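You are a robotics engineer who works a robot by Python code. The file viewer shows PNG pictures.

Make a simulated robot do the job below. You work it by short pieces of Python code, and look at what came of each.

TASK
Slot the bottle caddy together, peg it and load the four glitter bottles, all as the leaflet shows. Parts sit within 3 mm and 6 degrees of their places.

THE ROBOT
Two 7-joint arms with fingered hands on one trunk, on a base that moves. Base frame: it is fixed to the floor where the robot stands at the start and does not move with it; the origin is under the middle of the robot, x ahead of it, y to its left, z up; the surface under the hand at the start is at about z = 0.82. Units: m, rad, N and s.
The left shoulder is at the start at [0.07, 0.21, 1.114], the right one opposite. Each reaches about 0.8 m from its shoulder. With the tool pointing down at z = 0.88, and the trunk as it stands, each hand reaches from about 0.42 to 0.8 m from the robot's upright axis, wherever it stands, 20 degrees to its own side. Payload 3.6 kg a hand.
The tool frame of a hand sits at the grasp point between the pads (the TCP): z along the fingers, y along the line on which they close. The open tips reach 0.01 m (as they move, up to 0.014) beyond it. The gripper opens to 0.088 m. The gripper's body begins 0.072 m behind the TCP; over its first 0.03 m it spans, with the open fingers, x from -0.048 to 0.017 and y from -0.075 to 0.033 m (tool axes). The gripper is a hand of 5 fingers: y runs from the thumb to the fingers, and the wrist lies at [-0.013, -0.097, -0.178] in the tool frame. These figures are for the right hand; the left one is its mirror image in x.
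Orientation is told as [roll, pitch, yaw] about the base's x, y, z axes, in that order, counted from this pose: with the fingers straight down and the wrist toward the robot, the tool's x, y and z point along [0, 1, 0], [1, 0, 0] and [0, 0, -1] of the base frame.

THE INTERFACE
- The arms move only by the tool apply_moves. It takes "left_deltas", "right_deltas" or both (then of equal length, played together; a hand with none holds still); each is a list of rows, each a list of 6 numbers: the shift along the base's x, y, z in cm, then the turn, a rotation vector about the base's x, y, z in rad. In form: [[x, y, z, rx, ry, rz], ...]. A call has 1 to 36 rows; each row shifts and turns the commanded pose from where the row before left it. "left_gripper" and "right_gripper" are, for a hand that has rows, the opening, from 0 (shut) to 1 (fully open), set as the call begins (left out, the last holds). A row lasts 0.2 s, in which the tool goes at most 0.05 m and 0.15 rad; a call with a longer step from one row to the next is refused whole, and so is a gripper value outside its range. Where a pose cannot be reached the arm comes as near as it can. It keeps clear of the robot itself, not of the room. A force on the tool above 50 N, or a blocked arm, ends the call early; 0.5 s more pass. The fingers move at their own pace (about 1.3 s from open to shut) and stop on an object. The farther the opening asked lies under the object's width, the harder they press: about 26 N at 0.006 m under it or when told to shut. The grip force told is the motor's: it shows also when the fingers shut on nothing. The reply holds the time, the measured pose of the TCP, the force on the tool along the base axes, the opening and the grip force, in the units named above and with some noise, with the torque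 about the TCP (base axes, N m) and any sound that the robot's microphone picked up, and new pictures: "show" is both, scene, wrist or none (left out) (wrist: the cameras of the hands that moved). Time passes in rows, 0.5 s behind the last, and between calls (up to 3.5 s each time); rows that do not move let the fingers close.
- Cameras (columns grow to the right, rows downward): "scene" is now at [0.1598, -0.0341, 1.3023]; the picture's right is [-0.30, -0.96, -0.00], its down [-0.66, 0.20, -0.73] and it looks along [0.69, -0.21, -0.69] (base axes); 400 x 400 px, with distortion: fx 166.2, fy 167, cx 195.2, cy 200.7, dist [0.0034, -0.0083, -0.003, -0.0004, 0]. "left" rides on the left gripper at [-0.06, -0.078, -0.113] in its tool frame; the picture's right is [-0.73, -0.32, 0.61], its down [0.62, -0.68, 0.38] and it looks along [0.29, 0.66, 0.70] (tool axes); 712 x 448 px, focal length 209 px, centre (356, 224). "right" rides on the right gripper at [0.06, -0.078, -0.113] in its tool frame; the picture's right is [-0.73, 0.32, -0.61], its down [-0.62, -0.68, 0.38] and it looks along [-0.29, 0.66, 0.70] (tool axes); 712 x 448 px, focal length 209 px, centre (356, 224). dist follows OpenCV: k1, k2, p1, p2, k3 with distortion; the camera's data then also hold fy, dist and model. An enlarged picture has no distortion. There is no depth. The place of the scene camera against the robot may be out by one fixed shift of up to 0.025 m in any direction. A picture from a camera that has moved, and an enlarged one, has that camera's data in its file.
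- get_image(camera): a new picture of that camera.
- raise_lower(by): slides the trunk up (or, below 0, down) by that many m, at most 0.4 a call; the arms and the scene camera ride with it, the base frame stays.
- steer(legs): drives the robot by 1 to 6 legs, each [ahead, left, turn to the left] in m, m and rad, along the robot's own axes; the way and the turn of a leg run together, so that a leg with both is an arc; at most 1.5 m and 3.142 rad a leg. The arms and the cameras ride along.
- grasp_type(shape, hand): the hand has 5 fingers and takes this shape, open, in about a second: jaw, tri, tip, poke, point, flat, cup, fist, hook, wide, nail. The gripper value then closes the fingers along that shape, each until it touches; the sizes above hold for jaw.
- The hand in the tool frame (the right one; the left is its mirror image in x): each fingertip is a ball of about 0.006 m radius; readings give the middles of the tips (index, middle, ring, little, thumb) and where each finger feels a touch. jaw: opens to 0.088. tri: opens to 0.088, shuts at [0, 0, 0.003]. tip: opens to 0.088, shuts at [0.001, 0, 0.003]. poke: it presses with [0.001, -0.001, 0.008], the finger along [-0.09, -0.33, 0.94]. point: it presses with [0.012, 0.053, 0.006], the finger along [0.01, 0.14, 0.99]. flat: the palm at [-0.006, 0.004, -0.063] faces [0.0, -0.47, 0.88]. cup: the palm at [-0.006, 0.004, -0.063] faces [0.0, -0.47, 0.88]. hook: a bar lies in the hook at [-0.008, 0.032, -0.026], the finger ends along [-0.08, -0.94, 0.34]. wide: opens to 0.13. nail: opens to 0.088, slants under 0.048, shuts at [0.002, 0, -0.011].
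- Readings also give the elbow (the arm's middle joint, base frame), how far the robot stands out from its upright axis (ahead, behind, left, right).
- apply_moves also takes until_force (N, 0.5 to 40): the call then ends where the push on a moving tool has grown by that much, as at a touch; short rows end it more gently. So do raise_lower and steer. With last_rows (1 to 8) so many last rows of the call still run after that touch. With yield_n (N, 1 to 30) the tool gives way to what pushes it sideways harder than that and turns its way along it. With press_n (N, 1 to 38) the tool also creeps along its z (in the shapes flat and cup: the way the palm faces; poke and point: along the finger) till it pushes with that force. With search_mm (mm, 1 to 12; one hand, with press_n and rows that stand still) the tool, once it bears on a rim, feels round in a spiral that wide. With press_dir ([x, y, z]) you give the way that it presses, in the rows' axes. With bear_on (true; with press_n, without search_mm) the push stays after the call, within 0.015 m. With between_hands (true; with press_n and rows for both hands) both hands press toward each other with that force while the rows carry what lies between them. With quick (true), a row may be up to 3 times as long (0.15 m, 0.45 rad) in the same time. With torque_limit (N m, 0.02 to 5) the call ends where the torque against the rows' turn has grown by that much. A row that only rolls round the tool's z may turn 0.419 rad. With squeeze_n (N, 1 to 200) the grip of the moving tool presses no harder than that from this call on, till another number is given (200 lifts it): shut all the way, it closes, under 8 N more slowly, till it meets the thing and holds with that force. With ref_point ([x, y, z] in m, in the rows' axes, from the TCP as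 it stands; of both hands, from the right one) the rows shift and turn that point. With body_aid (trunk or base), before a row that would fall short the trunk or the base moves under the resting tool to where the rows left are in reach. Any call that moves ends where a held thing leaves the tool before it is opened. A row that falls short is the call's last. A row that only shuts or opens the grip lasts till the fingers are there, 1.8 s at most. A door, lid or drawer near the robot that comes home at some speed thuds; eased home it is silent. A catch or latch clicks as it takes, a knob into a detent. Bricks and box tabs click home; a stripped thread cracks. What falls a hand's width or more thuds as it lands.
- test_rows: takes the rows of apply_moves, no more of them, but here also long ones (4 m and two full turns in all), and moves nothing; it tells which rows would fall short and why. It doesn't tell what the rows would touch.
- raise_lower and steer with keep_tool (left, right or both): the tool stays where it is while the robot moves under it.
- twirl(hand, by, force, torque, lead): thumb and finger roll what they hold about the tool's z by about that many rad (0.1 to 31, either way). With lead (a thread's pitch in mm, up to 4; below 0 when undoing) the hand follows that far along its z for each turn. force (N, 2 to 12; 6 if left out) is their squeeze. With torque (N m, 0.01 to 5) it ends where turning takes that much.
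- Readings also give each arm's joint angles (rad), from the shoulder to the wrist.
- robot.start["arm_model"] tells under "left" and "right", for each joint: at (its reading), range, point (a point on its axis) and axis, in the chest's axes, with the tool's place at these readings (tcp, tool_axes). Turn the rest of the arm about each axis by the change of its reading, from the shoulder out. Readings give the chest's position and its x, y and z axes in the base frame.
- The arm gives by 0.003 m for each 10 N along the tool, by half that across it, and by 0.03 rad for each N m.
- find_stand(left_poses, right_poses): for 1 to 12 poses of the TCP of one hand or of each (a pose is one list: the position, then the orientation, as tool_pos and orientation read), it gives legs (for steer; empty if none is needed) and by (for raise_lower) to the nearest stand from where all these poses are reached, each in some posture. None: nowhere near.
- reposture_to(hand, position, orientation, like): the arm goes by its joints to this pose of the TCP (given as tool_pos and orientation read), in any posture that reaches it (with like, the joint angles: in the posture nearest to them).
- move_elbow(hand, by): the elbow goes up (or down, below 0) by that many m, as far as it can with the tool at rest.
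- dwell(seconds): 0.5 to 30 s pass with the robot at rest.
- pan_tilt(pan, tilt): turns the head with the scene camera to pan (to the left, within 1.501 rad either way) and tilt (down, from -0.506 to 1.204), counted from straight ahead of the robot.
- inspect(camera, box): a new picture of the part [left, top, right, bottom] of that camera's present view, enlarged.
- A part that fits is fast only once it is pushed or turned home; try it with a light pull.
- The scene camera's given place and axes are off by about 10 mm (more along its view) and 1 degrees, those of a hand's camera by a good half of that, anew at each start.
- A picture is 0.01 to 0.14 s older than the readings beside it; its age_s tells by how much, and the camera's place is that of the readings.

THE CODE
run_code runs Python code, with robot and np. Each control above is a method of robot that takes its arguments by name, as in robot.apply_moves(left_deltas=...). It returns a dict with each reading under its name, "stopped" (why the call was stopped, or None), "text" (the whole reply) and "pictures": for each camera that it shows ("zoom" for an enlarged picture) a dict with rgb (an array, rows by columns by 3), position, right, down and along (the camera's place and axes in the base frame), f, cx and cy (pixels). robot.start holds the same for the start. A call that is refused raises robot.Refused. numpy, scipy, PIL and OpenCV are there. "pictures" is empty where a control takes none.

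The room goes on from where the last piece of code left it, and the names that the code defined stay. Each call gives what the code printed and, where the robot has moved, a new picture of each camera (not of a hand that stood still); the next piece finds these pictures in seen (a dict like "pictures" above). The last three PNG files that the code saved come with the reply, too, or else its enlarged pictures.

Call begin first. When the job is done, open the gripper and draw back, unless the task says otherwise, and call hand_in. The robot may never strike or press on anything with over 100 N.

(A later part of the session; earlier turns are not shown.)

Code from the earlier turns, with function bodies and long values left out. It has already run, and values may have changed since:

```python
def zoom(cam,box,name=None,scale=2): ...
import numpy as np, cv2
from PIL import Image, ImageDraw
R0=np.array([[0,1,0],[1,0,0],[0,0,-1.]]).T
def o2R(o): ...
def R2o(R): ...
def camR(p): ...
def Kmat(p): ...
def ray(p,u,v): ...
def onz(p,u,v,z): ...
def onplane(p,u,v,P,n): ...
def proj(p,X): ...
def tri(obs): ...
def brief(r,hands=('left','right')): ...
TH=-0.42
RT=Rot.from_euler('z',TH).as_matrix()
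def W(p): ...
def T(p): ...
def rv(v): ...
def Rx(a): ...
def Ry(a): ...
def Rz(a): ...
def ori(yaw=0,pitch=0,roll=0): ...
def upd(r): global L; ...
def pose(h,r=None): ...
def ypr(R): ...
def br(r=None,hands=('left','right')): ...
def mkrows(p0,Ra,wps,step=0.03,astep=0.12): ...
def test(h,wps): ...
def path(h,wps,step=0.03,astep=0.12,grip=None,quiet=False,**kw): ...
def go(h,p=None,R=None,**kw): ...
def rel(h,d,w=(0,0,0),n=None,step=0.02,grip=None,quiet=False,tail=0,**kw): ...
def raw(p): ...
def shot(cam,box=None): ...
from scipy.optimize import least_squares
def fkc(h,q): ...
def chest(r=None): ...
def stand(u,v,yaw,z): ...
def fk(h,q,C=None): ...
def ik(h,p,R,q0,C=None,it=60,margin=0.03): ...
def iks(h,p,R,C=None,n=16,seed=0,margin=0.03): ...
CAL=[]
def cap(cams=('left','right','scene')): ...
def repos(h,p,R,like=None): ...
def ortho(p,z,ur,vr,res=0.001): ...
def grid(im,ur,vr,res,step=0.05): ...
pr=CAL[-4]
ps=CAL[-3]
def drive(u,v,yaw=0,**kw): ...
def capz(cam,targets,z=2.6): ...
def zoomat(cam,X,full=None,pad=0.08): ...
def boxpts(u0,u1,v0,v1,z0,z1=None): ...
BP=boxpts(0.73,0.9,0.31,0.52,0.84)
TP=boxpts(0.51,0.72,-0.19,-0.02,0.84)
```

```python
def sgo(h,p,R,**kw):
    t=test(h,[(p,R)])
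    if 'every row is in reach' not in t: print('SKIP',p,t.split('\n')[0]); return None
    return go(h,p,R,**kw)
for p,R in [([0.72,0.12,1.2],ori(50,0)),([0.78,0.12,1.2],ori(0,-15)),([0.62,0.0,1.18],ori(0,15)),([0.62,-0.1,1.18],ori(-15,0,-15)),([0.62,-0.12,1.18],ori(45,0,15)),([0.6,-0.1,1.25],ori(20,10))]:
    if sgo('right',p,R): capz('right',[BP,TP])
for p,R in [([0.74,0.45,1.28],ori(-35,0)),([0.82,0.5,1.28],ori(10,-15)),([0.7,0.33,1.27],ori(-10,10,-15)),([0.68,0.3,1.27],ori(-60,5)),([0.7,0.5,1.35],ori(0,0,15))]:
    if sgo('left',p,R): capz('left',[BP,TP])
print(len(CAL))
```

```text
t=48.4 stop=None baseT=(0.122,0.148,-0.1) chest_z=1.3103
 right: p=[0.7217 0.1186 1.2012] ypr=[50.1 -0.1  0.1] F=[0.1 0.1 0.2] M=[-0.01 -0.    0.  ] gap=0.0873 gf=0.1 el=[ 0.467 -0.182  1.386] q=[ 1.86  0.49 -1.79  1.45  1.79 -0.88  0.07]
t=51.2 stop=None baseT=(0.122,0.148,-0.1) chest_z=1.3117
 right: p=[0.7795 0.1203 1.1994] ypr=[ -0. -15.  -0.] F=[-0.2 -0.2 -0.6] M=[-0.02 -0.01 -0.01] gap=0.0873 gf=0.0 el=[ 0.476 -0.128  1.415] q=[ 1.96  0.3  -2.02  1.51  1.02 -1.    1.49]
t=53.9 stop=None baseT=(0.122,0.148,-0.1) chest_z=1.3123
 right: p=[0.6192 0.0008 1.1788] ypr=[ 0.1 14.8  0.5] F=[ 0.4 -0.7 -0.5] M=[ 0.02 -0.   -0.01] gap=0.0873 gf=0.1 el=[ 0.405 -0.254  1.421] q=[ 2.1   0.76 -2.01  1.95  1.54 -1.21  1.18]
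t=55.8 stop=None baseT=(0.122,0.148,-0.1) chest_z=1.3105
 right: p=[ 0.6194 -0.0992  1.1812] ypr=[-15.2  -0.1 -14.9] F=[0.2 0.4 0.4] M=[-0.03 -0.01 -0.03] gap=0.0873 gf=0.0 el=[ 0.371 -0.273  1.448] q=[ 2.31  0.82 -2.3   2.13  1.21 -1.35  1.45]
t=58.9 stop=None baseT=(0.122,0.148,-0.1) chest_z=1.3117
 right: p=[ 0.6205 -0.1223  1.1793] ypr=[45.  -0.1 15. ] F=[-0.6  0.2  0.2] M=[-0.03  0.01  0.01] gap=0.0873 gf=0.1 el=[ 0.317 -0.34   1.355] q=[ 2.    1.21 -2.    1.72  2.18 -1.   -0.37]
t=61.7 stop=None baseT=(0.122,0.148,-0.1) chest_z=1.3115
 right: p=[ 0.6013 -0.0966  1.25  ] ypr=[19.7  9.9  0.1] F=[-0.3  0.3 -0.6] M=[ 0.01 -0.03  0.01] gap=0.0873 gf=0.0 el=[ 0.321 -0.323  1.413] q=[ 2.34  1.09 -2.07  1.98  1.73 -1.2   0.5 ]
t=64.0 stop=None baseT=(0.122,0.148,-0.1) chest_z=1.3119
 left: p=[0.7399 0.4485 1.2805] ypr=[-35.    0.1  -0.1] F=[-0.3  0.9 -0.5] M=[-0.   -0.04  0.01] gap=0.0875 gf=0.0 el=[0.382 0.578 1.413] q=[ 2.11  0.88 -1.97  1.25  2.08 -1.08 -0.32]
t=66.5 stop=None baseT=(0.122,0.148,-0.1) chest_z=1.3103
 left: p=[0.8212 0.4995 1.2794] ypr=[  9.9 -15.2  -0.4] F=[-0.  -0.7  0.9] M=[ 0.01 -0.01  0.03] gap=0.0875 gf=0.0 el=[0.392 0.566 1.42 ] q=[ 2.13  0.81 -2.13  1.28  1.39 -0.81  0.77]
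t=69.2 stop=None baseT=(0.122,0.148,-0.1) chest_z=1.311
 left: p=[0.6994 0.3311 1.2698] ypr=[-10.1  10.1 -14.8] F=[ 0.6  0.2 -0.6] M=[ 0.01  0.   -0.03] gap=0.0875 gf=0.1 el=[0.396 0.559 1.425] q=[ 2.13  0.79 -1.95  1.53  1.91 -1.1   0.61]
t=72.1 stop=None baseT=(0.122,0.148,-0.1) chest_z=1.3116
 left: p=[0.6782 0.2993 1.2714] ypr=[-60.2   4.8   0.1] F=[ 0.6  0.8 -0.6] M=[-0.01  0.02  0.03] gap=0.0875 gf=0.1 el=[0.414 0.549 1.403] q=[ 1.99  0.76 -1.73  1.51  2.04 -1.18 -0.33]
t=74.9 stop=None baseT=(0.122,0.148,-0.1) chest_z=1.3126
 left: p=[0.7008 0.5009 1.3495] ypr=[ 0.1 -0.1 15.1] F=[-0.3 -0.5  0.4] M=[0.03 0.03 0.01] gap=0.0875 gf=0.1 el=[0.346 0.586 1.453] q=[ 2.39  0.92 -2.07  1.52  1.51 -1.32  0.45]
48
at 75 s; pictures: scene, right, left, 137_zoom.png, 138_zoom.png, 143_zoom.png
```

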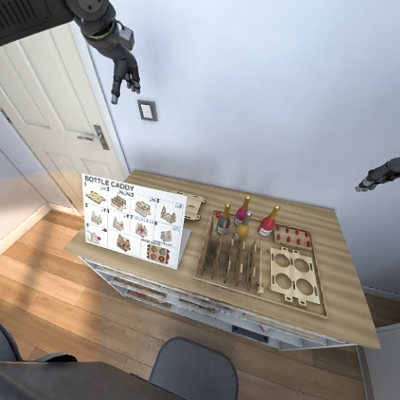

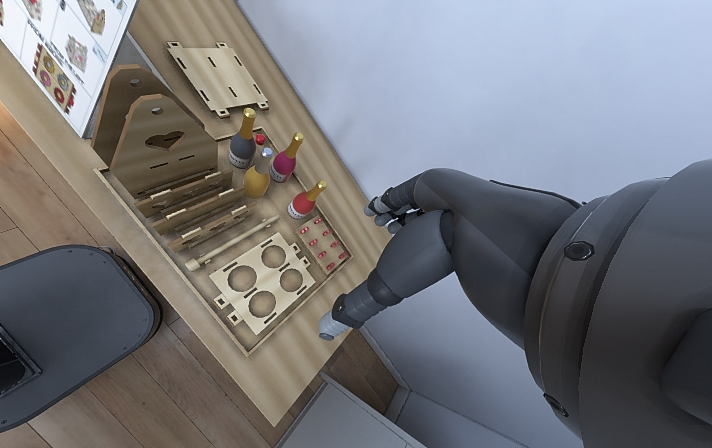

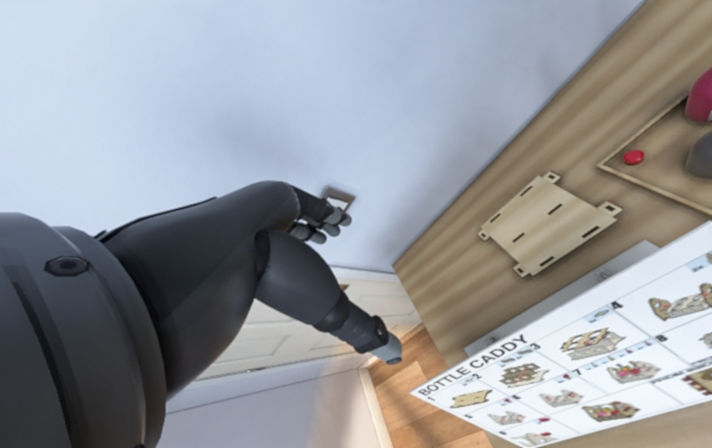

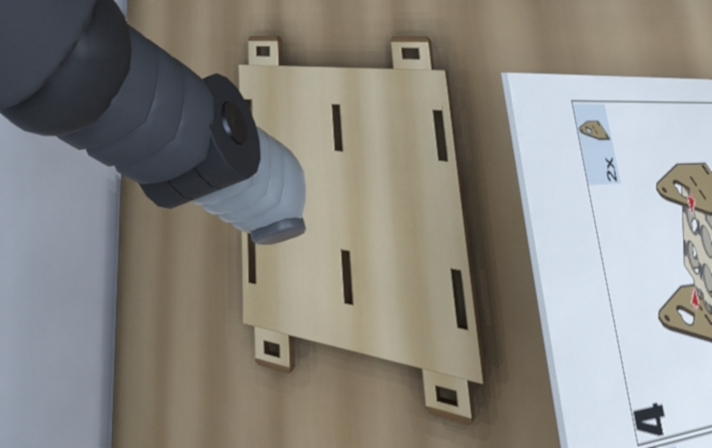

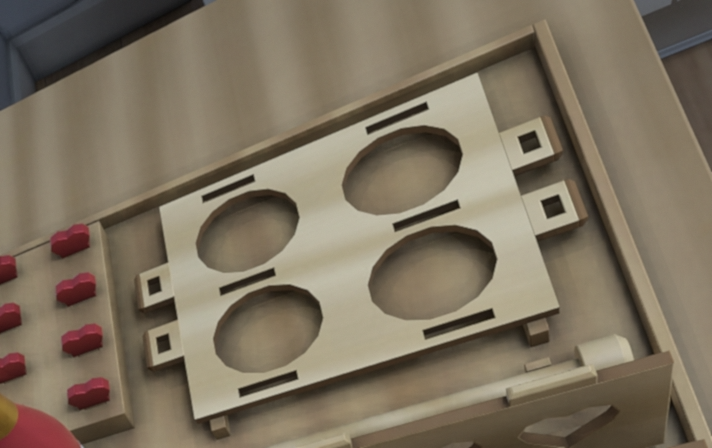

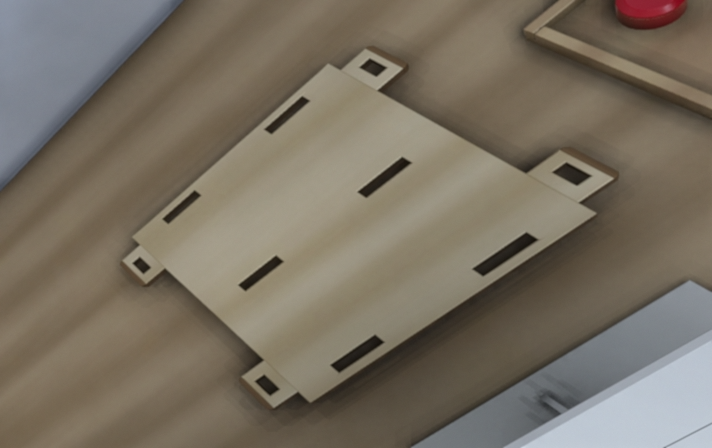

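```python
from scipy import ndimage as ndi
SL={}
for i,u in enumerate([0.742,0.815,0.888]):
    for j,v in enumerate([0.37,0.462]): SL[f'b{i}{j}']=np.array([u,v,0.838])
for i,v in enumerate([-0.031,-0.105,-0.178]):
    for j,u in enumerate([0.57,0.662]): SL[f't{i}{j}']=np.array([u,v,0.838])
def findslots(p,SL,z=0.838,tol=0.028):
    out={}
    for key,(ur,vr) in dict(b=((0.68,0.96),(0.28,0.55)),t=((0.48,0.76),(-0.23,0.02))).items():
        res=0.0004; im=ortho(p,z,ur,vr,res).astype(np.float32); g=im.mean(2)
        if (g>0).mean()<0.15: continue
        bg=cv2.morphologyEx(g,cv2.MORPH_CLOSE,np.ones((25,25)))
        bg=cv2.GaussianBlur(cv2.morphologyEx(cv2.GaussianBlur(g,(0,0),1.5),cv2.MORPH_CLOSE,np.ones((25,25))),(0,0),1)
        m=(g<0.68*bg)&(g>0)
        lab,n=ndi.label(m)
        for k,sl in enumerate(ndi.find_objects(lab)):
            hh=(sl[0].stop-sl[0].start)*res; ww=(sl[1].stop-sl[1].start)*res
            a,b=(ww,hh) if key=='b' else (hh,ww)
            if not(0.027<a<0.036 and 0.004<b<0.0095): continue
            mm=lab[sl]==k+1
            if mm.sum()*res*res<0.7*a*min(b,0.006): continue
            cy,cx=ndi.center_of_mass(mm); X=np.array([ur[1]-(cy+sl[0].start)*res,vr[1]-(cx+sl[1].start)*res,z])
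            for nme,S in SL.items():
                if nme[0]==key and np.linalg.norm((S-X)[:2])<tol: out[nme]=proj(p,W(X))[0]
    return out
OBS=[]
for i,p in enumerate(CAL):
    if p['cam']=='scene': continue
    o=findslots(p,SL)
    print(i,p['cam'],round(p['f']),sorted(o))
    for n,uv in o.items(): OBS.append((i,n,uv))
```

```text
0 left 209 ['t00', 't01', 't10', 't11', 't20', 't21']
1 right 209 ['b00', 'b10', 'b11', 'b20', 'b21', 't00', 't01', 't10', 't11', 't20', 't21']
3 left 209 ['b00', 'b01', 't00', 't01', 't11', 't21']
4 right 209 ['b00', 'b10', 'b11', 'b20', 'b21', 't00', 't01', 't10', 't11', 't20', 't21']
6 left 209 ['b00', 'b01', 't00', 't01', 't11', 't21']
7 right 209 ['b00', 'b01', 'b10', 'b11', 'b20', 'b21', 't00', 't01', 't10', 't11', 't20', 't21']
9 right 209 ['b00', 'b01', 'b10', 'b11', 'b20', 'b21', 't00', 't01', 't10', 't11', 't20', 't21']
10 right 209 ['b00', 'b01', 'b10', 'b11', 'b20', 'b21', 't00', 't01', 't10', 't11', 't20', 't21']
11 right 209 ['b00', 'b01', 'b10', 'b11', 'b20', 'b21', 't00', 't01', 't10', 't11', 't20', 't21']
12 right 209 ['b00', 'b01', 'b10', 'b11', 'b20', 'b21', 't00', 't01', 't10', 't11', 't20', 't21']
16 right 209 ['b00', 'b01', 'b10', 'b11', 'b20', 'b21', 't00', 't01', 't10', 't11', 't20', 't21']
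17 right 965 ['b00', 'b01', 'b10', 'b11', 'b20', 'b21']
18 right 608 ['t00', 't01', 't10', 't11', 't20', 't21']
19 left 209 ['b00', 'b01', 'b10', 'b11', 'b20']
20 left 859 ['b00', 'b01', 'b10', 'b11', 'b20', 'b21']
21 right 209 ['b00', 'b01', 'b10', 'b11', 'b20', 'b21', 't01']
22 right 1017 ['b00', 'b01', 'b10', 'b11', 'b20', 'b21']
23 right 209 ['b10', 'b20', 'b21']
24 right 209 ['b00', 'b01', 'b10', 'b11', 'b20', 'b21', 't00', 't01', 't10', 't11']
25 right 632 ['b00', 'b01', 'b10', 'b11', 'b20', 'b21']
26 right 630 ['t00', 't01', 't10', 't11']
27 right 209 ['t00', 't01', 't10', 't11', 't20', 't21']
28 right 516 ['t00', 't01', 't10', 't11', 't20', 't21']
29 right 209 ['b00', 'b01', 'b11', 'b20', 'b21', 't00', 't01', 't10', 't11', 't20', 't21']
30 right 1248 ['b00', 'b01', 'b11', 'b20', 'b21']
31 right 583 ['t00', 't01', 't10', 't11', 't20', 't21']
32 right 209 ['b00', 'b01', 'b10', 'b11', 'b20', 'b21', 't00', 't01', 't10', 't11', 't20', 't21']
33 right 1026 ['b00', 'b01', 'b10', 'b11', 'b20', 'b21']
34 right 673 ['t00', 't01', 't10', 't11', 't20', 't21']
35 left 209 ['b00', 'b01', 'b10', 'b11', 'b20', 'b21', 't00', 't01', 't10', 't11', 't20']
36 left 726 ['b00', 'b01', 'b10', 'b11', 'b20', 'b21']
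37 left 712 ['t00', 't01', 't10', 't11', 't20', 't21']
38 left 209 ['b10', 'b11', 'b20', 'b21']
39 left 449 ['b00', 'b10', 'b11', 'b20', 'b21']
40 left 209 ['b00', 'b10', 't00', 't01', 't10', 't11', 't20', 't21']
41 left 813 ['b00', 'b10', 'b20']
42 left 726 ['t00', 't01', 't10', 't11', 't20', 't21']
43 left 209 ['b00', 'b01', 'b10', 'b11', 't00']
44 left 708 ['b00', 'b01', 'b10', 'b11']
45 left 1040 ['t00', 't01', 't10', 't11', 't20', 't21']
46 left 209 ['b00', 'b01', 'b10', 'b11', 'b20', 'b21']
47 left 709 ['b00', 'b01', 'b10', 'b11', 'b20', 'b21']
at 75 s; pictures: none, as the robot has not moved
```

```python
CC={'left':np.zeros(7),'right':np.zeros(7),'scene':np.zeros(7)}
def corr(p,c=None):
    c=CC[p['cam']] if c is None else c
    R=camR(p); U,_,Vt=np.linalg.svd(R); R=U@Vt
    R2=R@rv(c[:3]); q=dict(p); q['position']=np.array(p['position'])+R@c[3:6]
    q['right'],q['down'],q['along']=R2.T
    if c[6]!=0:
        q['f']=p['f']*(1+c[6])
        if 'fy' in p: q['fy']=p['fy']*(1+c[6])
    return q
names=sorted(SL)
def ba(useF=False,sel=lambda i:CAL[i]['f']>300):
    ob=[o for o in OBS if sel(o[0])]; ids=sorted(set(o[0] for o in ob))
    def unpack(x): return {'left':np.r_[x[0:6],x[12]*useF],'right':np.r_[x[6:12],x[13]*useF]},dict(zip(names,x[14:].reshape(-1,3)))
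    def f(x):
        C,P=unpack(x); cams={i:corr(CAL[i],C[CAL[i]['cam']]) for i in ids}; out=[]
        for i,n,uv in ob:
            o,d=ray(cams[i],*uv); X=W(P[n]); e=(X-o)-d*np.dot(X-o,d); out+=list(e*1000)
        return np.r_[out,x[:14]*10]
    x0=np.r_[np.zeros(14),np.array([SL[n] for n in names]).ravel()]
    s=least_squares(f,x0,loss='soft_l1',f_scale=0.5); C,P=unpack(s.x)
    e=s.fun[:-14].reshape(-1,3)
    for i in ids:
        m=[k for k,o in enumerate(ob) if o[0]==i]; print(i,CAL[i]['cam'],T(e[m].mean(0)).round(2),np.linalg.norm(e[m]-e[m].mean(0),axis=1).max().round(2))
    print(C); print('rms',np.sqrt((e**2).sum(1).mean()))
    cov=np.linalg.inv(s.jac.T@s.jac); print('sd',np.sqrt(np.diag(cov))[:17]*0.3)
    for n in names: print(n,P[n])
    return C,P
C,P=ba()
C2,P2=ba(True)
```

```text
17 right [0.95 0.07 0.41] 0.23
18 right [ 0.25 -0.04  0.03] 0.18
20 left [0.26 0.83 0.04] 0.36
22 right [-0.04  0.02 -0.01] 0.23
25 right [-0.26  0.21  0.04] 0.28
26 right [-0.85 -0.09 -0.07] 0.13
28 right [ 0.41 -0.04  0.1 ] 0.26
30 right [-0.07 -0.09 -0.16] 0.32
31 right [0.33 0.01 0.06] 0.15
33 right [-0.14 -0.   -0.07] 0.16
34 right [-0.91 -0.05 -0.17] 0.19
36 left [-0.96 -0.51 -0.3 ] 0.53
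37 left [-0.43  0.04 -0.03] 0.29
39 left [-0.84 -0.27 -0.14] 1.77
41 left [-0.13 -0.69 -0.12] 0.27
42 left [ 0.   -0.09  0.06] 0.17
44 left [ 0.18 -0.1   0.04] 0.24
45 left [ 0.45  0.07 -0.05] 0.26
47 left [ 0.73 -0.03  0.22] 0.24
{'left': array([ 0.0152, -0.009 ,  0.0001,  0.0029,  0.0007,  0.003 ,  0.    ]), 'right': array([ 0.0023,  0.0027,  0.0075, -0.0078,  0.0081, -0.0043, -0.    ])}
rms 0.6834566317671742
sd [0.001  0.0009 0.0006 0.0006 0.0008 0.0004 0.0006 0.0006 0.0004 0.0004 0.0004 0.0003 0.03   0.03   0.0002 0.0002 0.0006]
b00 [0.7435 0.3644 0.8365]
b01 [0.7422 0.4543 0.8369]
b10 [0.8157 0.3651 0.837 ]
b11 [0.8144 0.4552 0.8373]
b20 [0.8877 0.3659 0.8377]
b21 [0.8865 0.456  0.8378]
t00 [ 0.5672 -0.0314  0.8376]
t01 [ 0.6574 -0.0295  0.8379]
t10 [ 0.5687 -0.1034  0.8377]
t11 [ 0.6589 -0.1015  0.838 ]
t20 [ 0.5702 -0.1754  0.8379]
t21 [ 0.6603 -0.1736  0.8381]
17 right [0.9  0.05 0.38] 0.24
18 right [ 0.21 -0.06  0.04] 0.22
20 left [-0.16  0.48 -0.05] 0.38
22 right [-0.03 -0.04 -0.04] 0.22
25 right [-0.2   0.12  0.  ] 0.23
26 right [-0.83 -0.03 -0.08] 0.13
28 right [0.48 0.01 0.09] 0.3
30 right [-0.1  -0.03 -0.09] 0.32
31 right [0.4  0.   0.08] 0.21
33 right [-0.17  0.03 -0.07] 0.23
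34 right [-0.94 -0.04 -0.17] 0.21
36 left [-0.97 -0.43 -0.31] 0.43
37 left [-0.21  0.04 -0.05] 0.42
39 left [-0.23  0.18 -0.07] 1.54
41 left [-0.3  -0.4  -0.14] 0.19
42 left [ 0.06  0.02 -0.02] 0.13
44 left [0.45 0.09 0.16] 0.19
45 left [ 0.09 -0.08  0.06] 0.15
47 left [ 0.74 -0.27  0.22] 0.49
{'left': array([ 0.0154, -0.0092,  0.0002,  0.0035,  0.0008, -0.001 ,  0.0097]), 'right': array([ 0.0026,  0.0027,  0.0077, -0.0078,  0.0083, -0.005 ,  0.0017])}
rms 0.6172845892904296
sd [0.0009 0.0009 0.0006 0.0006 0.0008 0.0006 0.0006 0.0006 0.0004 0.0004 0.0004 0.0005 0.0012 0.0012 0.0002 0.0002 0.0006]
b00 [0.7435 0.3641 0.8369]
b01 [0.7423 0.4542 0.837 ]
b10 [0.8154 0.3648 0.8375]
b11 [0.8144 0.4549 0.8375]
b20 [0.8877 0.3657 0.8379]
b21 [0.8866 0.4559 0.8379]
t00 [ 0.5672 -0.0313  0.8376]
t01 [ 0.6575 -0.0294  0.8377]
t10 [ 0.5687 -0.1033  0.8377]
t11 [ 0.6591 -0.1015  0.8377]
t20 [ 0.5702 -0.1754  0.8377]
t21 [ 0.6605 -0.1736  0.8376]
at 75 s; pictures: none, as the robot has not moved
```

```python
CC.update(C)
def fitframe(Pts,model):
    A=np.array(model);B=np.array(Pts); a=A-A.mean(0); b=B-B.mean(0)
    th=np.arctan2((a[:,0]*b[:,1]-a[:,1]*b[:,0]).sum(),(a[:,:2]*b[:,:2]).sum()); R=rv([0,0,th])
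    return B.mean(0)-R@A.mean(0),R
# plate frame: x across (72 mm), y along (90 mm)
Bp,BR=fitframe([P[f'b{i}{j}'] for i in range(3) for j in range(2)],[[(i-1)*.072,(j-.5)*.09,0] for i in range(3) for j in range(2)])
Tp,TR=fitframe([P[f't{i}{j}'] for i in range(3) for j in range(2)],[[(j-.5)*.09,-(i-1)*.072,0] for i in range(3) for j in range(2)])
print(Bp,ypr(BR@R0),Tp,ypr(TR@R0))
def rect(p,O,ex,ey,xr,yr,res=0.0002,step=0.01,lab=True):
    # picture of the plane O+x*ex+y*ey ; x to the right, y up
    p=corr(p) if 'cam' in p else p
    xs=np.arange(xr[0],xr[1],res); ys=np.arange(yr[1],yr[0],-res)
    X,Y=np.meshgrid(xs,ys); Pw=(np.array(O)+X[...,None]*np.array(ex)+Y[...,None]*np.array(ey)).reshape(-1,3)@RT.T
    q=proj(p,Pw).reshape(len(ys),len(xs),2).astype(np.float32)
    im=Image.fromarray(cv2.remap(p['rgb'],q[...,0],q[...,1],cv2.INTER_CUBIC))
    if lab:
        d=ImageDraw.Draw(im)
        gx=np.arange(np.ceil(xr[0]/step-1e-6)*step,xr[1],step); gy=np.arange(np.ceil(yr[0]/step-1e-6)*step,yr[1],step)
        for x in gx:
            a=(x-xr[0])/res; d.text((a-8,2),f'{x*1000:.0f}',fill=(0,255,0))
            for y in gy:
                b=(yr[1]-y)/res; d.line([a-2,b,a+2,b],fill=(0,255,0)); d.line([a,b-2,a,b+2],fill=(0,255,0))
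        for y in gy: d.text((2,(yr[1]-y)/res-5),f'{y*1000:.0f}',fill=(0,255,0))
    return im
rect(CAL[25],Bp,-BR[:,1],BR[:,0],(-0.12,0.12),(-0.1,0.1)).save('a.png')
rect(CAL[28],Tp,TR[:,0],TR[:,1],(-0.12,0.12),(-0.1,0.1)).save('b.png')
def draw(p,pts=None,lines=None,name=None,scale=2,col=(0,255,0),rad=None,im=None):
    pc=corr(p); 
    if im is None: im=Image.fromarray(p['rgb']).resize((int(p['rgb'].shape[1]*scale),int(p['rgb'].shape[0]*scale)),Image.LANCZOS)
    d=ImageDraw.Draw(im)
    if pts is not None:
        Xb=np.atleast_2d(pts)@RT.T; q=(proj(pc,Xb)+0.5)*scale
        for X,(a,b) in zip(Xb,q):
            dep=np.dot(X-pc['position'],pc['along'])
            if dep<=0: continue
            r_=2 if rad is None else rad*pc['f']*scale/dep
            d.ellipse([a-r_,b-r_,a+r_,b+r_],outline=col)
    for ln in (lines or []):
        Xb=np.array(ln)@RT.T
        if ((Xb-pc['position'])@pc['along']).min()<0.01: continue
        q=(proj(pc,Xb)+0.5)*scale; d.line([tuple(x) for x in q],fill=col)
    if name: im.save(name)
    return im
def tips(h,r=None):
    r=r or L; p,R=pose(h,r); return p+np.array(r[h+'_fingertips'])@R.T
a=shot('right',[290,170,468,360]); b=shot('left',[250,180,428,370])
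ia=draw(a,tips('right'),rad=0.006,scale=1.5); ib=draw(b,tips('left'),rad=0.006,scale=1.5)
def hcat(ims,name=None):
    w=sum(i.width for i in ims);h=max(i.height for i in ims); o=Image.new('RGB',(w,h)); x=0
    for i in ims: o.paste(i,(x,0)); x+=i.width
    if name: o.save(name)
    return o
def vcat(ims,name=None):
    w=max(i.width for i in ims);h=sum(i.height for i in ims); o=Image.new('RGB',(w,h)); y=0
    for i in ims: o.paste(i,(0,y)); y+=i.height
    if name: o.save(name)
    return o
vcat([ia,ib],'c.png');
```

```text
[0.815  0.4101 0.8372] [0.7072 0.     0.    ] [ 0.6138 -0.1025  0.8379] [1.175 0.    0.   ]
at 75 s; pictures: a.png, b.png, c.png
```

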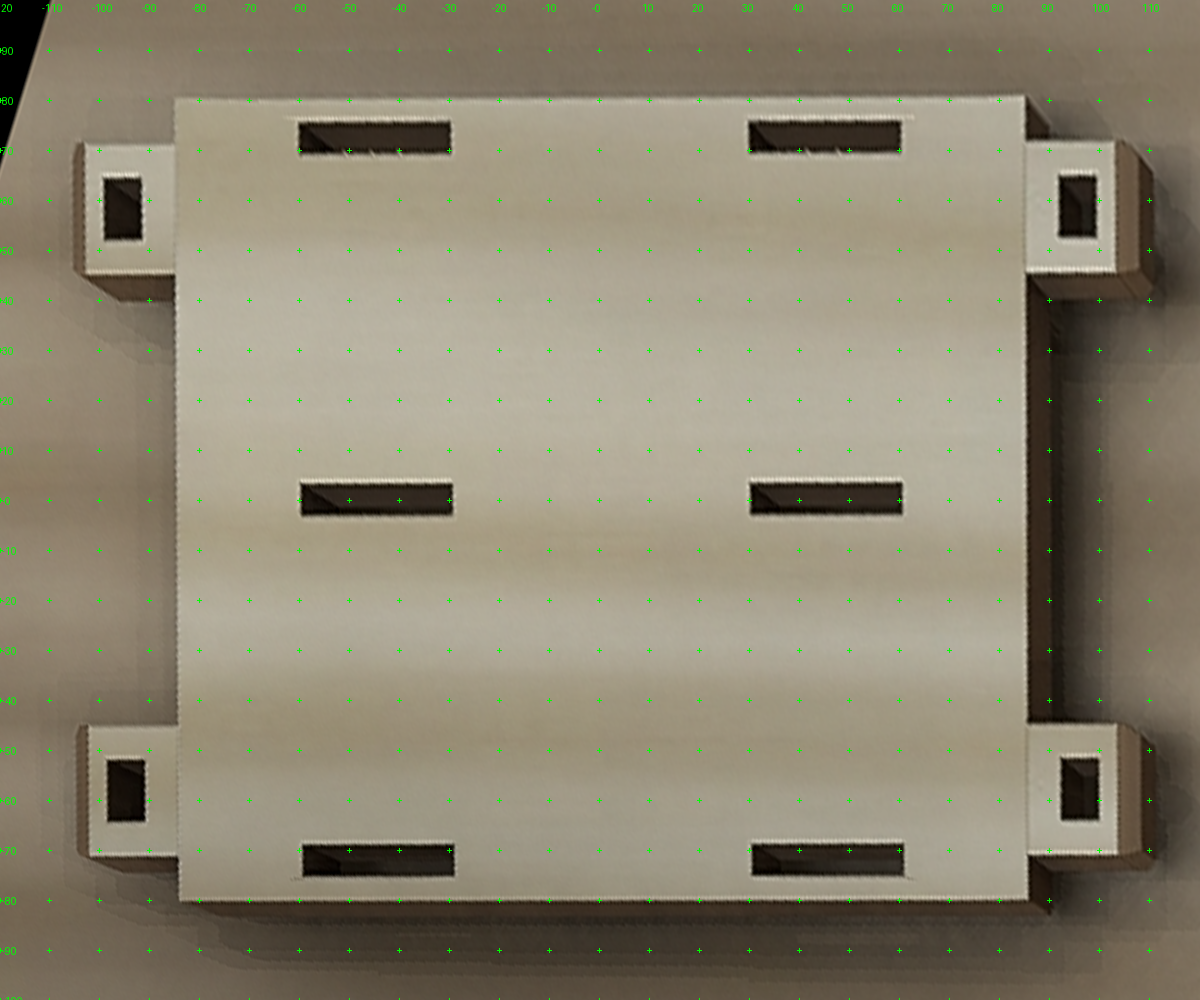

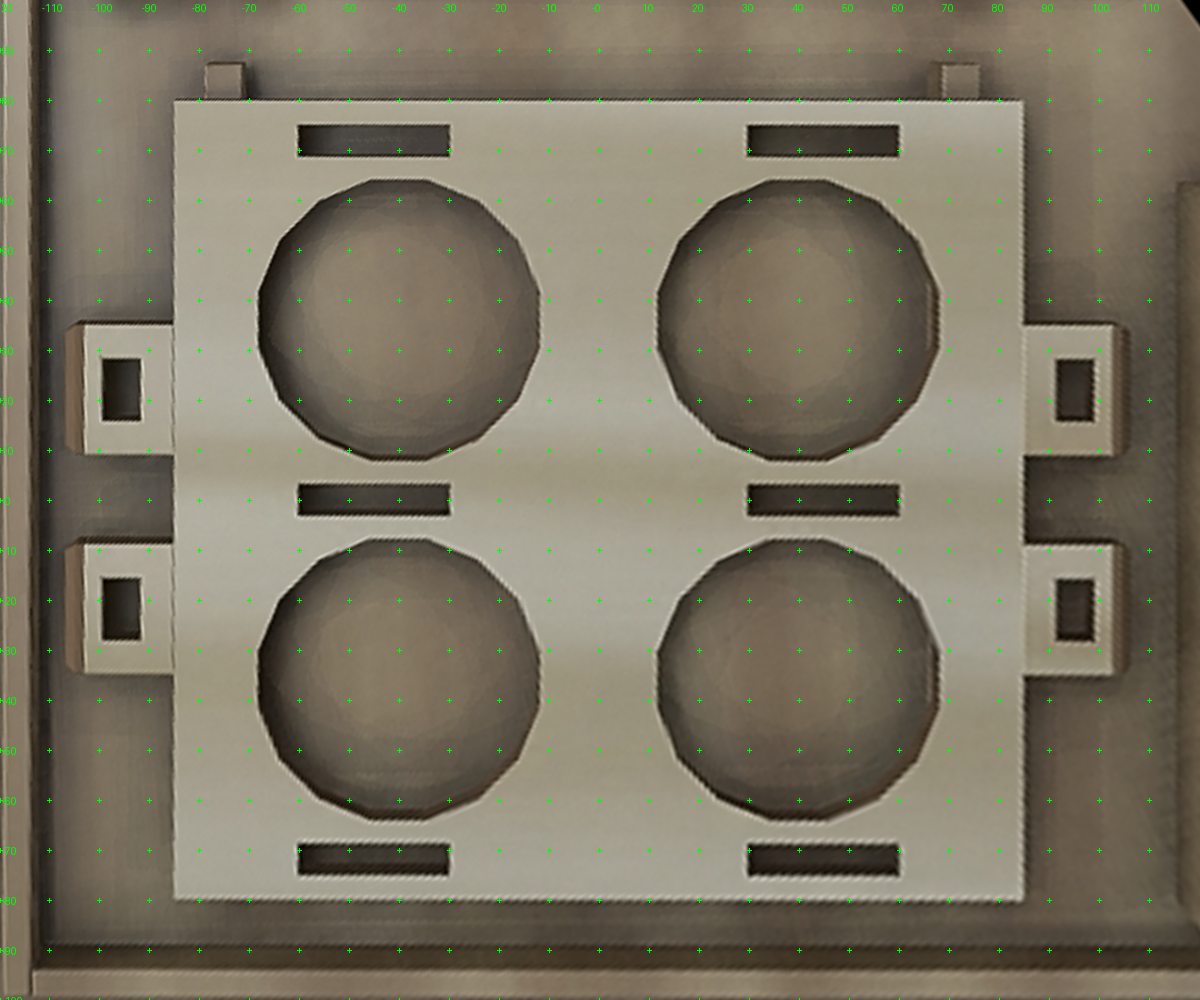

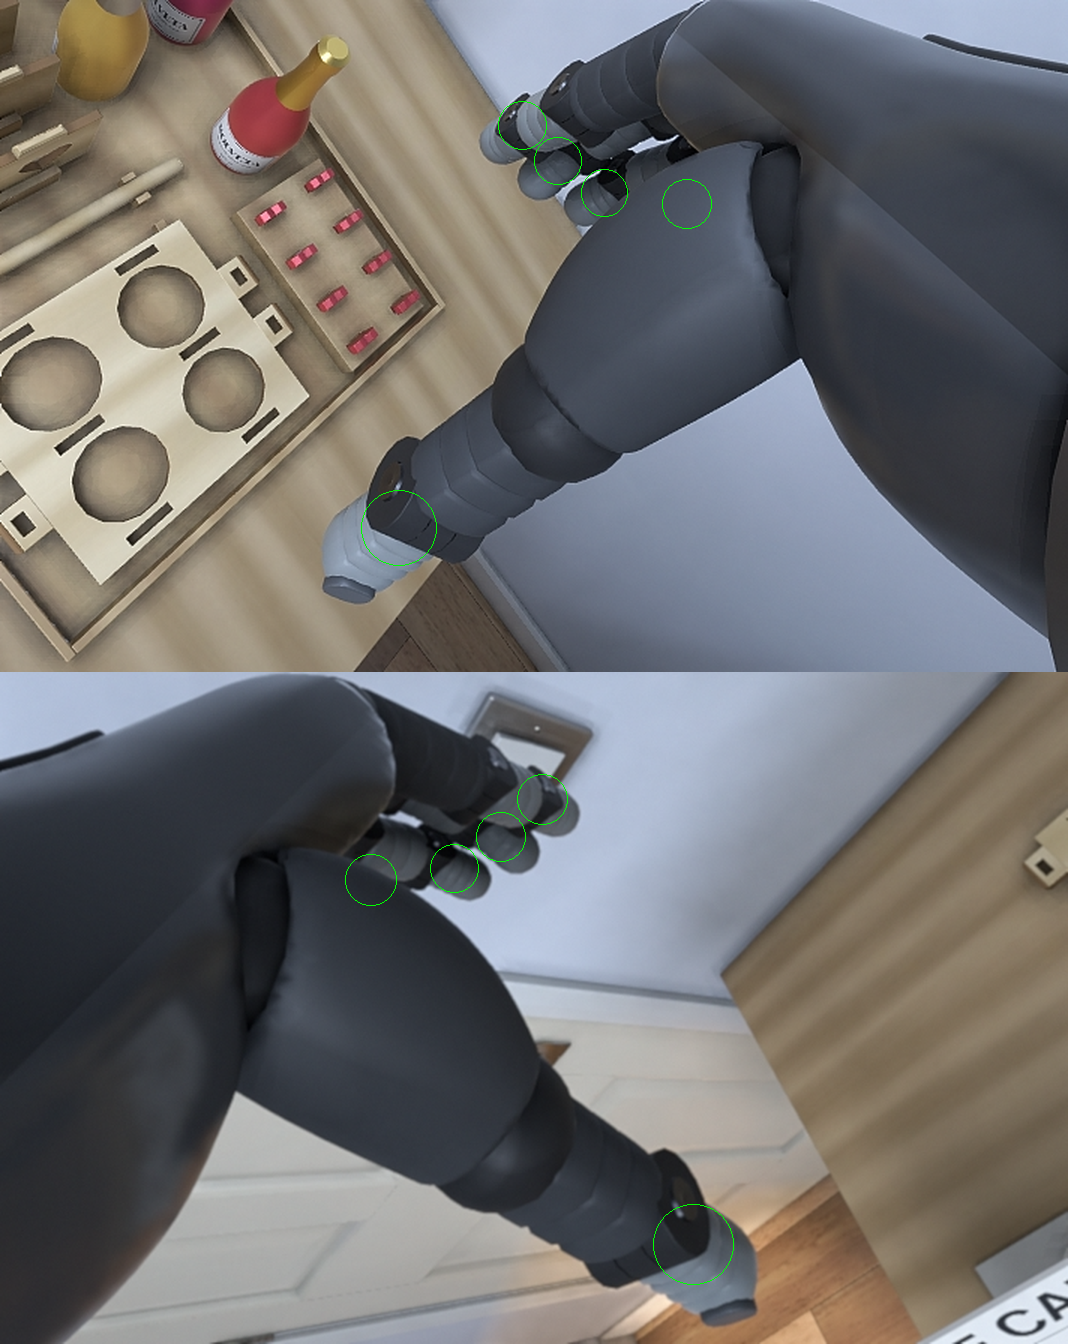

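```python
sv={k:v.copy() for k,v in CC.items()}
CC={k:np.zeros(7) for k in CC}
ia=draw(a,tips('right'),rad=0.006,scale=1.5,im=ia,col=(255,0,0)); ib=draw(b,tips('left'),rad=0.006,scale=1.5,im=ib,col=(255,0,0))
CC=sv
vcat([ia,ib],'c.png');
for h in ['left','right']:
    p=shot(h); pp,R=pose(h); print(h,R.T@(T(p['position'])-pp), R.T@(T(corr(p)['position'])-pp))
s=zoomat('scene',tips('right'),pad=0.6); draw(s,tips('right'),rad=0.006,name='a.png')
s=zoomat('scene',tips('left'),pad=0.6); draw(s,tips('left'),rad=0.006,name='b.png');
```

```text
left [-0.06   -0.0782 -0.1124] [-0.0609 -0.0776 -0.1083]
right [ 0.0594 -0.0778 -0.1133] [ 0.0612 -0.0887 -0.1085]
at 75 s; pictures: c.png, a.png, b.png
```

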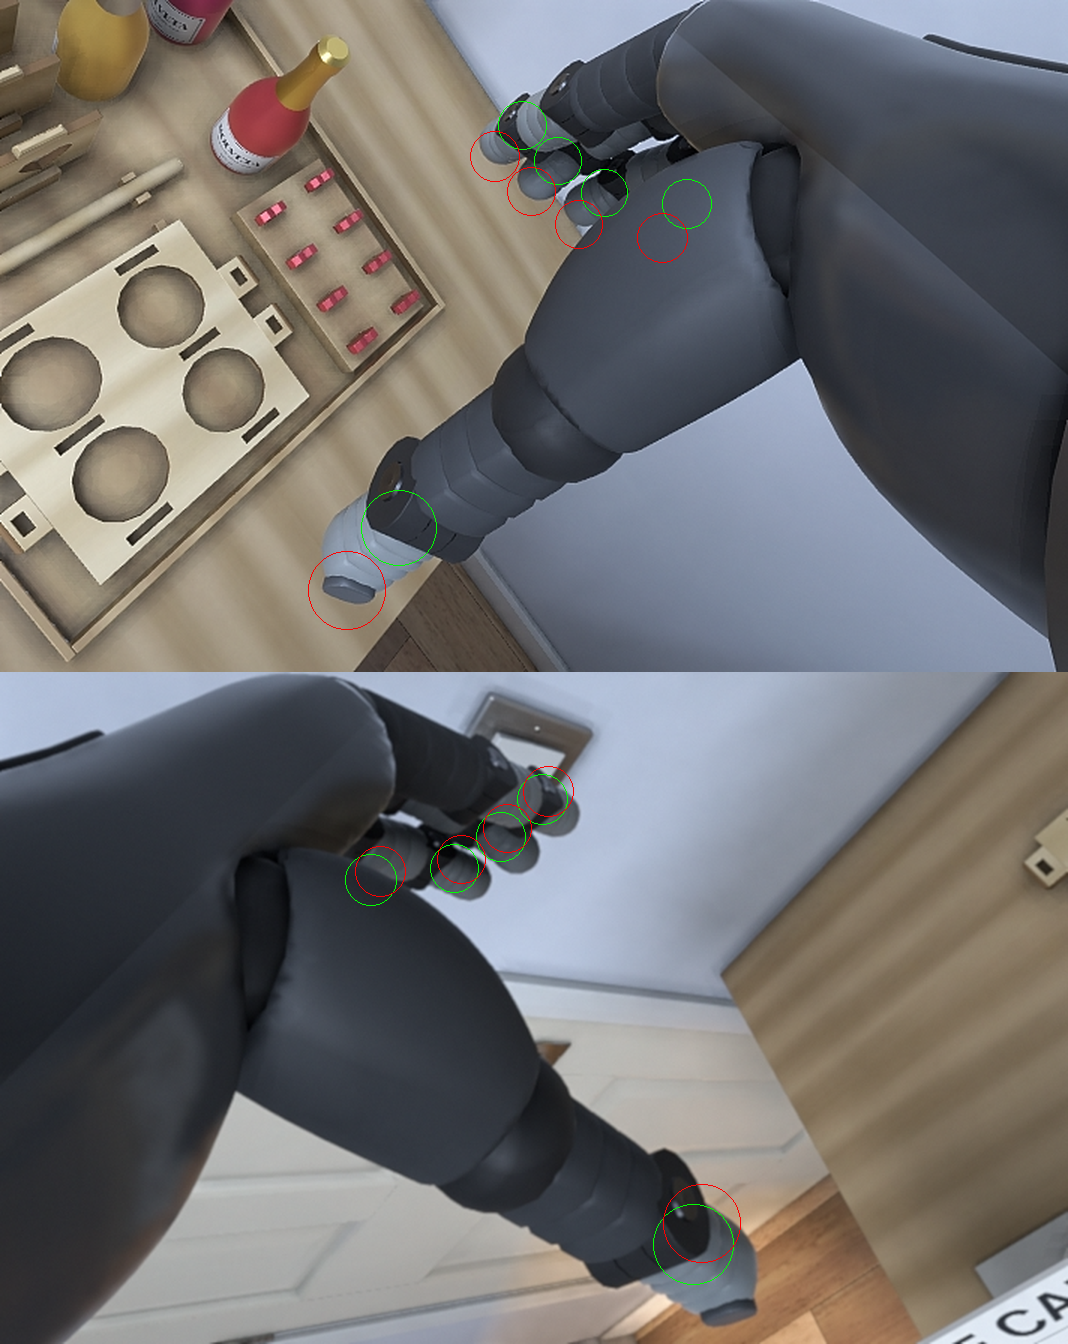

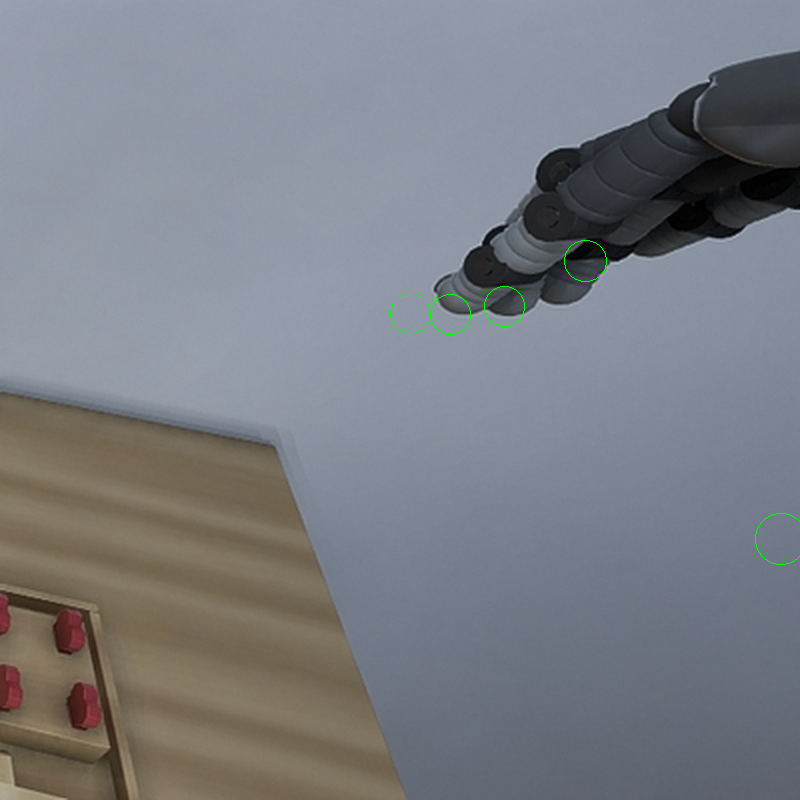

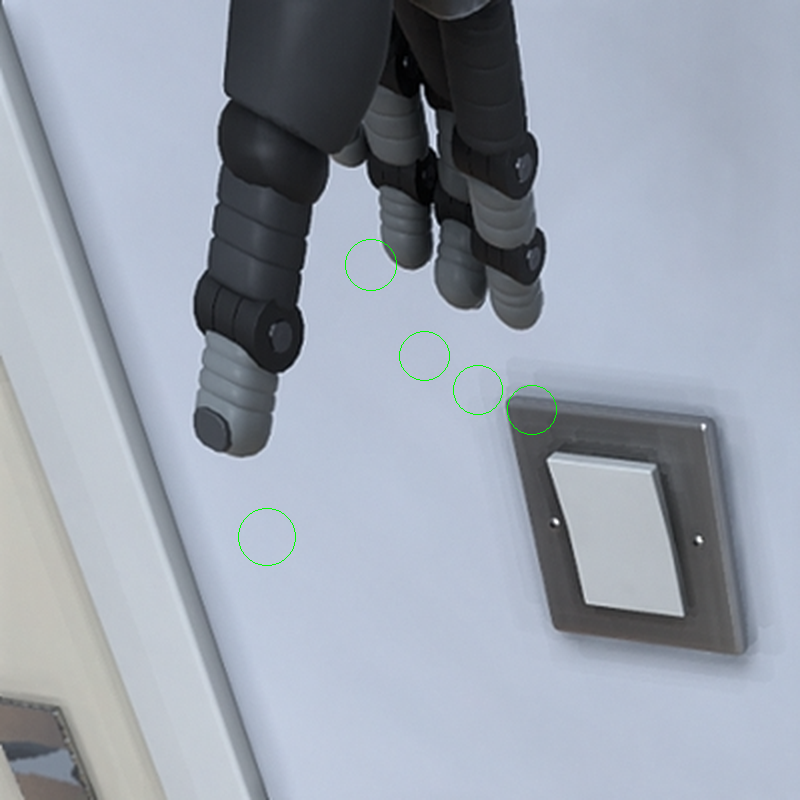

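```python
n0=len(CAL)
for pan,tilt in [(-0.9,0.7),(-0.3,1.0),(0.3,0.6),(-0.3,0.5),(0.2,1.0)]:
    upd(robot.pan_tilt(pan=pan,tilt=tilt)); capz('scene',[TP])
for p,R in [([0.68,-0.14,1.05],ori(10,0)),([0.76,-0.14,1.08],ori(10,-40)),([0.72,-0.16,1.04],ori(30,-20,25)),([0.63,-0.17,0.98],ori(20,20,0)),([0.66,-0.2,0.98],ori(-10,-10,-25)),([0.68,-0.15,1.0],ori(60,0,0)),([0.62,-0.2,1.05],ori(10,0))]:
    if sgo('right',p,R): capz('right',[TP])
```

```text
t=87.5 stop=None baseT=(0.122,0.148,-0.1) chest_z=1.3143
 right: p=[ 0.6794 -0.14    1.0496] ypr=[10.  -0.2  0. ] F=[ 0.3 -0.9  0.6] M=[-0.02  0.01  0.03] gap=0.0873 gf=0.0 el=[ 0.352 -0.323  1.334] q=[ 1.78  1.1  -2.1   1.82  1.08 -0.69  0.83]
t=89.8 stop=None baseT=(0.122,0.148,-0.1) chest_z=1.3143
 right: p=[ 0.7603 -0.1411  1.0811] ypr=[ 10.1 -39.9  -0. ] F=[ 0.1 -0.7  0.6] M=[-0.02  0.    0.01] gap=0.0874 gf=0.0 el=[ 0.337 -0.328  1.247] q=[ 1.13  1.14 -1.51  1.74 -0.34 -0.45  1.78]
t=92.3 stop=None baseT=(0.122,0.148,-0.1) chest_z=1.3113
 right: p=[ 0.7185 -0.1591  1.0398] ypr=[ 30.2 -20.1  25. ] F=[ 0.1 -0.1 -0.4] M=[-0.03  0.03 -0.01] gap=0.0874 gf=0.0 el=[ 0.368 -0.312  1.28 ] q=[ 1.44  1.04 -1.92  1.19 -0.12  0.7   1.91]
SKIP [0.63, -0.17, 0.98] right hand would fall short: row 1 (row 1: joint 3, 7 at its end (1 is at the shoulder); short by 0.026 m and 0.209 rad; another posture of the arm reaches the last pose; with body_aid the robot looks for a place from which the rows are in reach)
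SKIP [0.66, -0.2, 0.98] right hand would fall short: row 1 (row 1: joint 5, 7 at its end (1 is at the shoulder); short by 0.029 m and 0.401 rad; another posture of the arm reaches the last pose; with body_aid the robot looks for a place from which the rows are in reach)
t=94.6 stop=None baseT=(0.122,0.148,-0.1) chest_z=1.3113
 right: p=[ 0.6801 -0.1529  0.9995] ypr=[60.1  0.1 -0.1] F=[ 0.3 -0.6 -0.3] M=[-0.04 -0.02  0.01] gap=0.0874 gf=0.1 el=[ 0.387 -0.298  1.319] q=[ 1.71  0.96 -2.23  1.38 -0.67  0.65  1.95]
SKIP [0.62, -0.2, 1.05] right hand would fall short: row 1 (row 1: joint 6, 7 at its end (1 is at the shoulder); short by 0.019 m and 0.175 rad; another posture of the arm reaches the last pose; with body_aid the robot looks for a place from which the rows are in reach)
at 95 s; pictures: scene, right, 172_zoom.png, 177_zoom.png, 192_zoom.png
```

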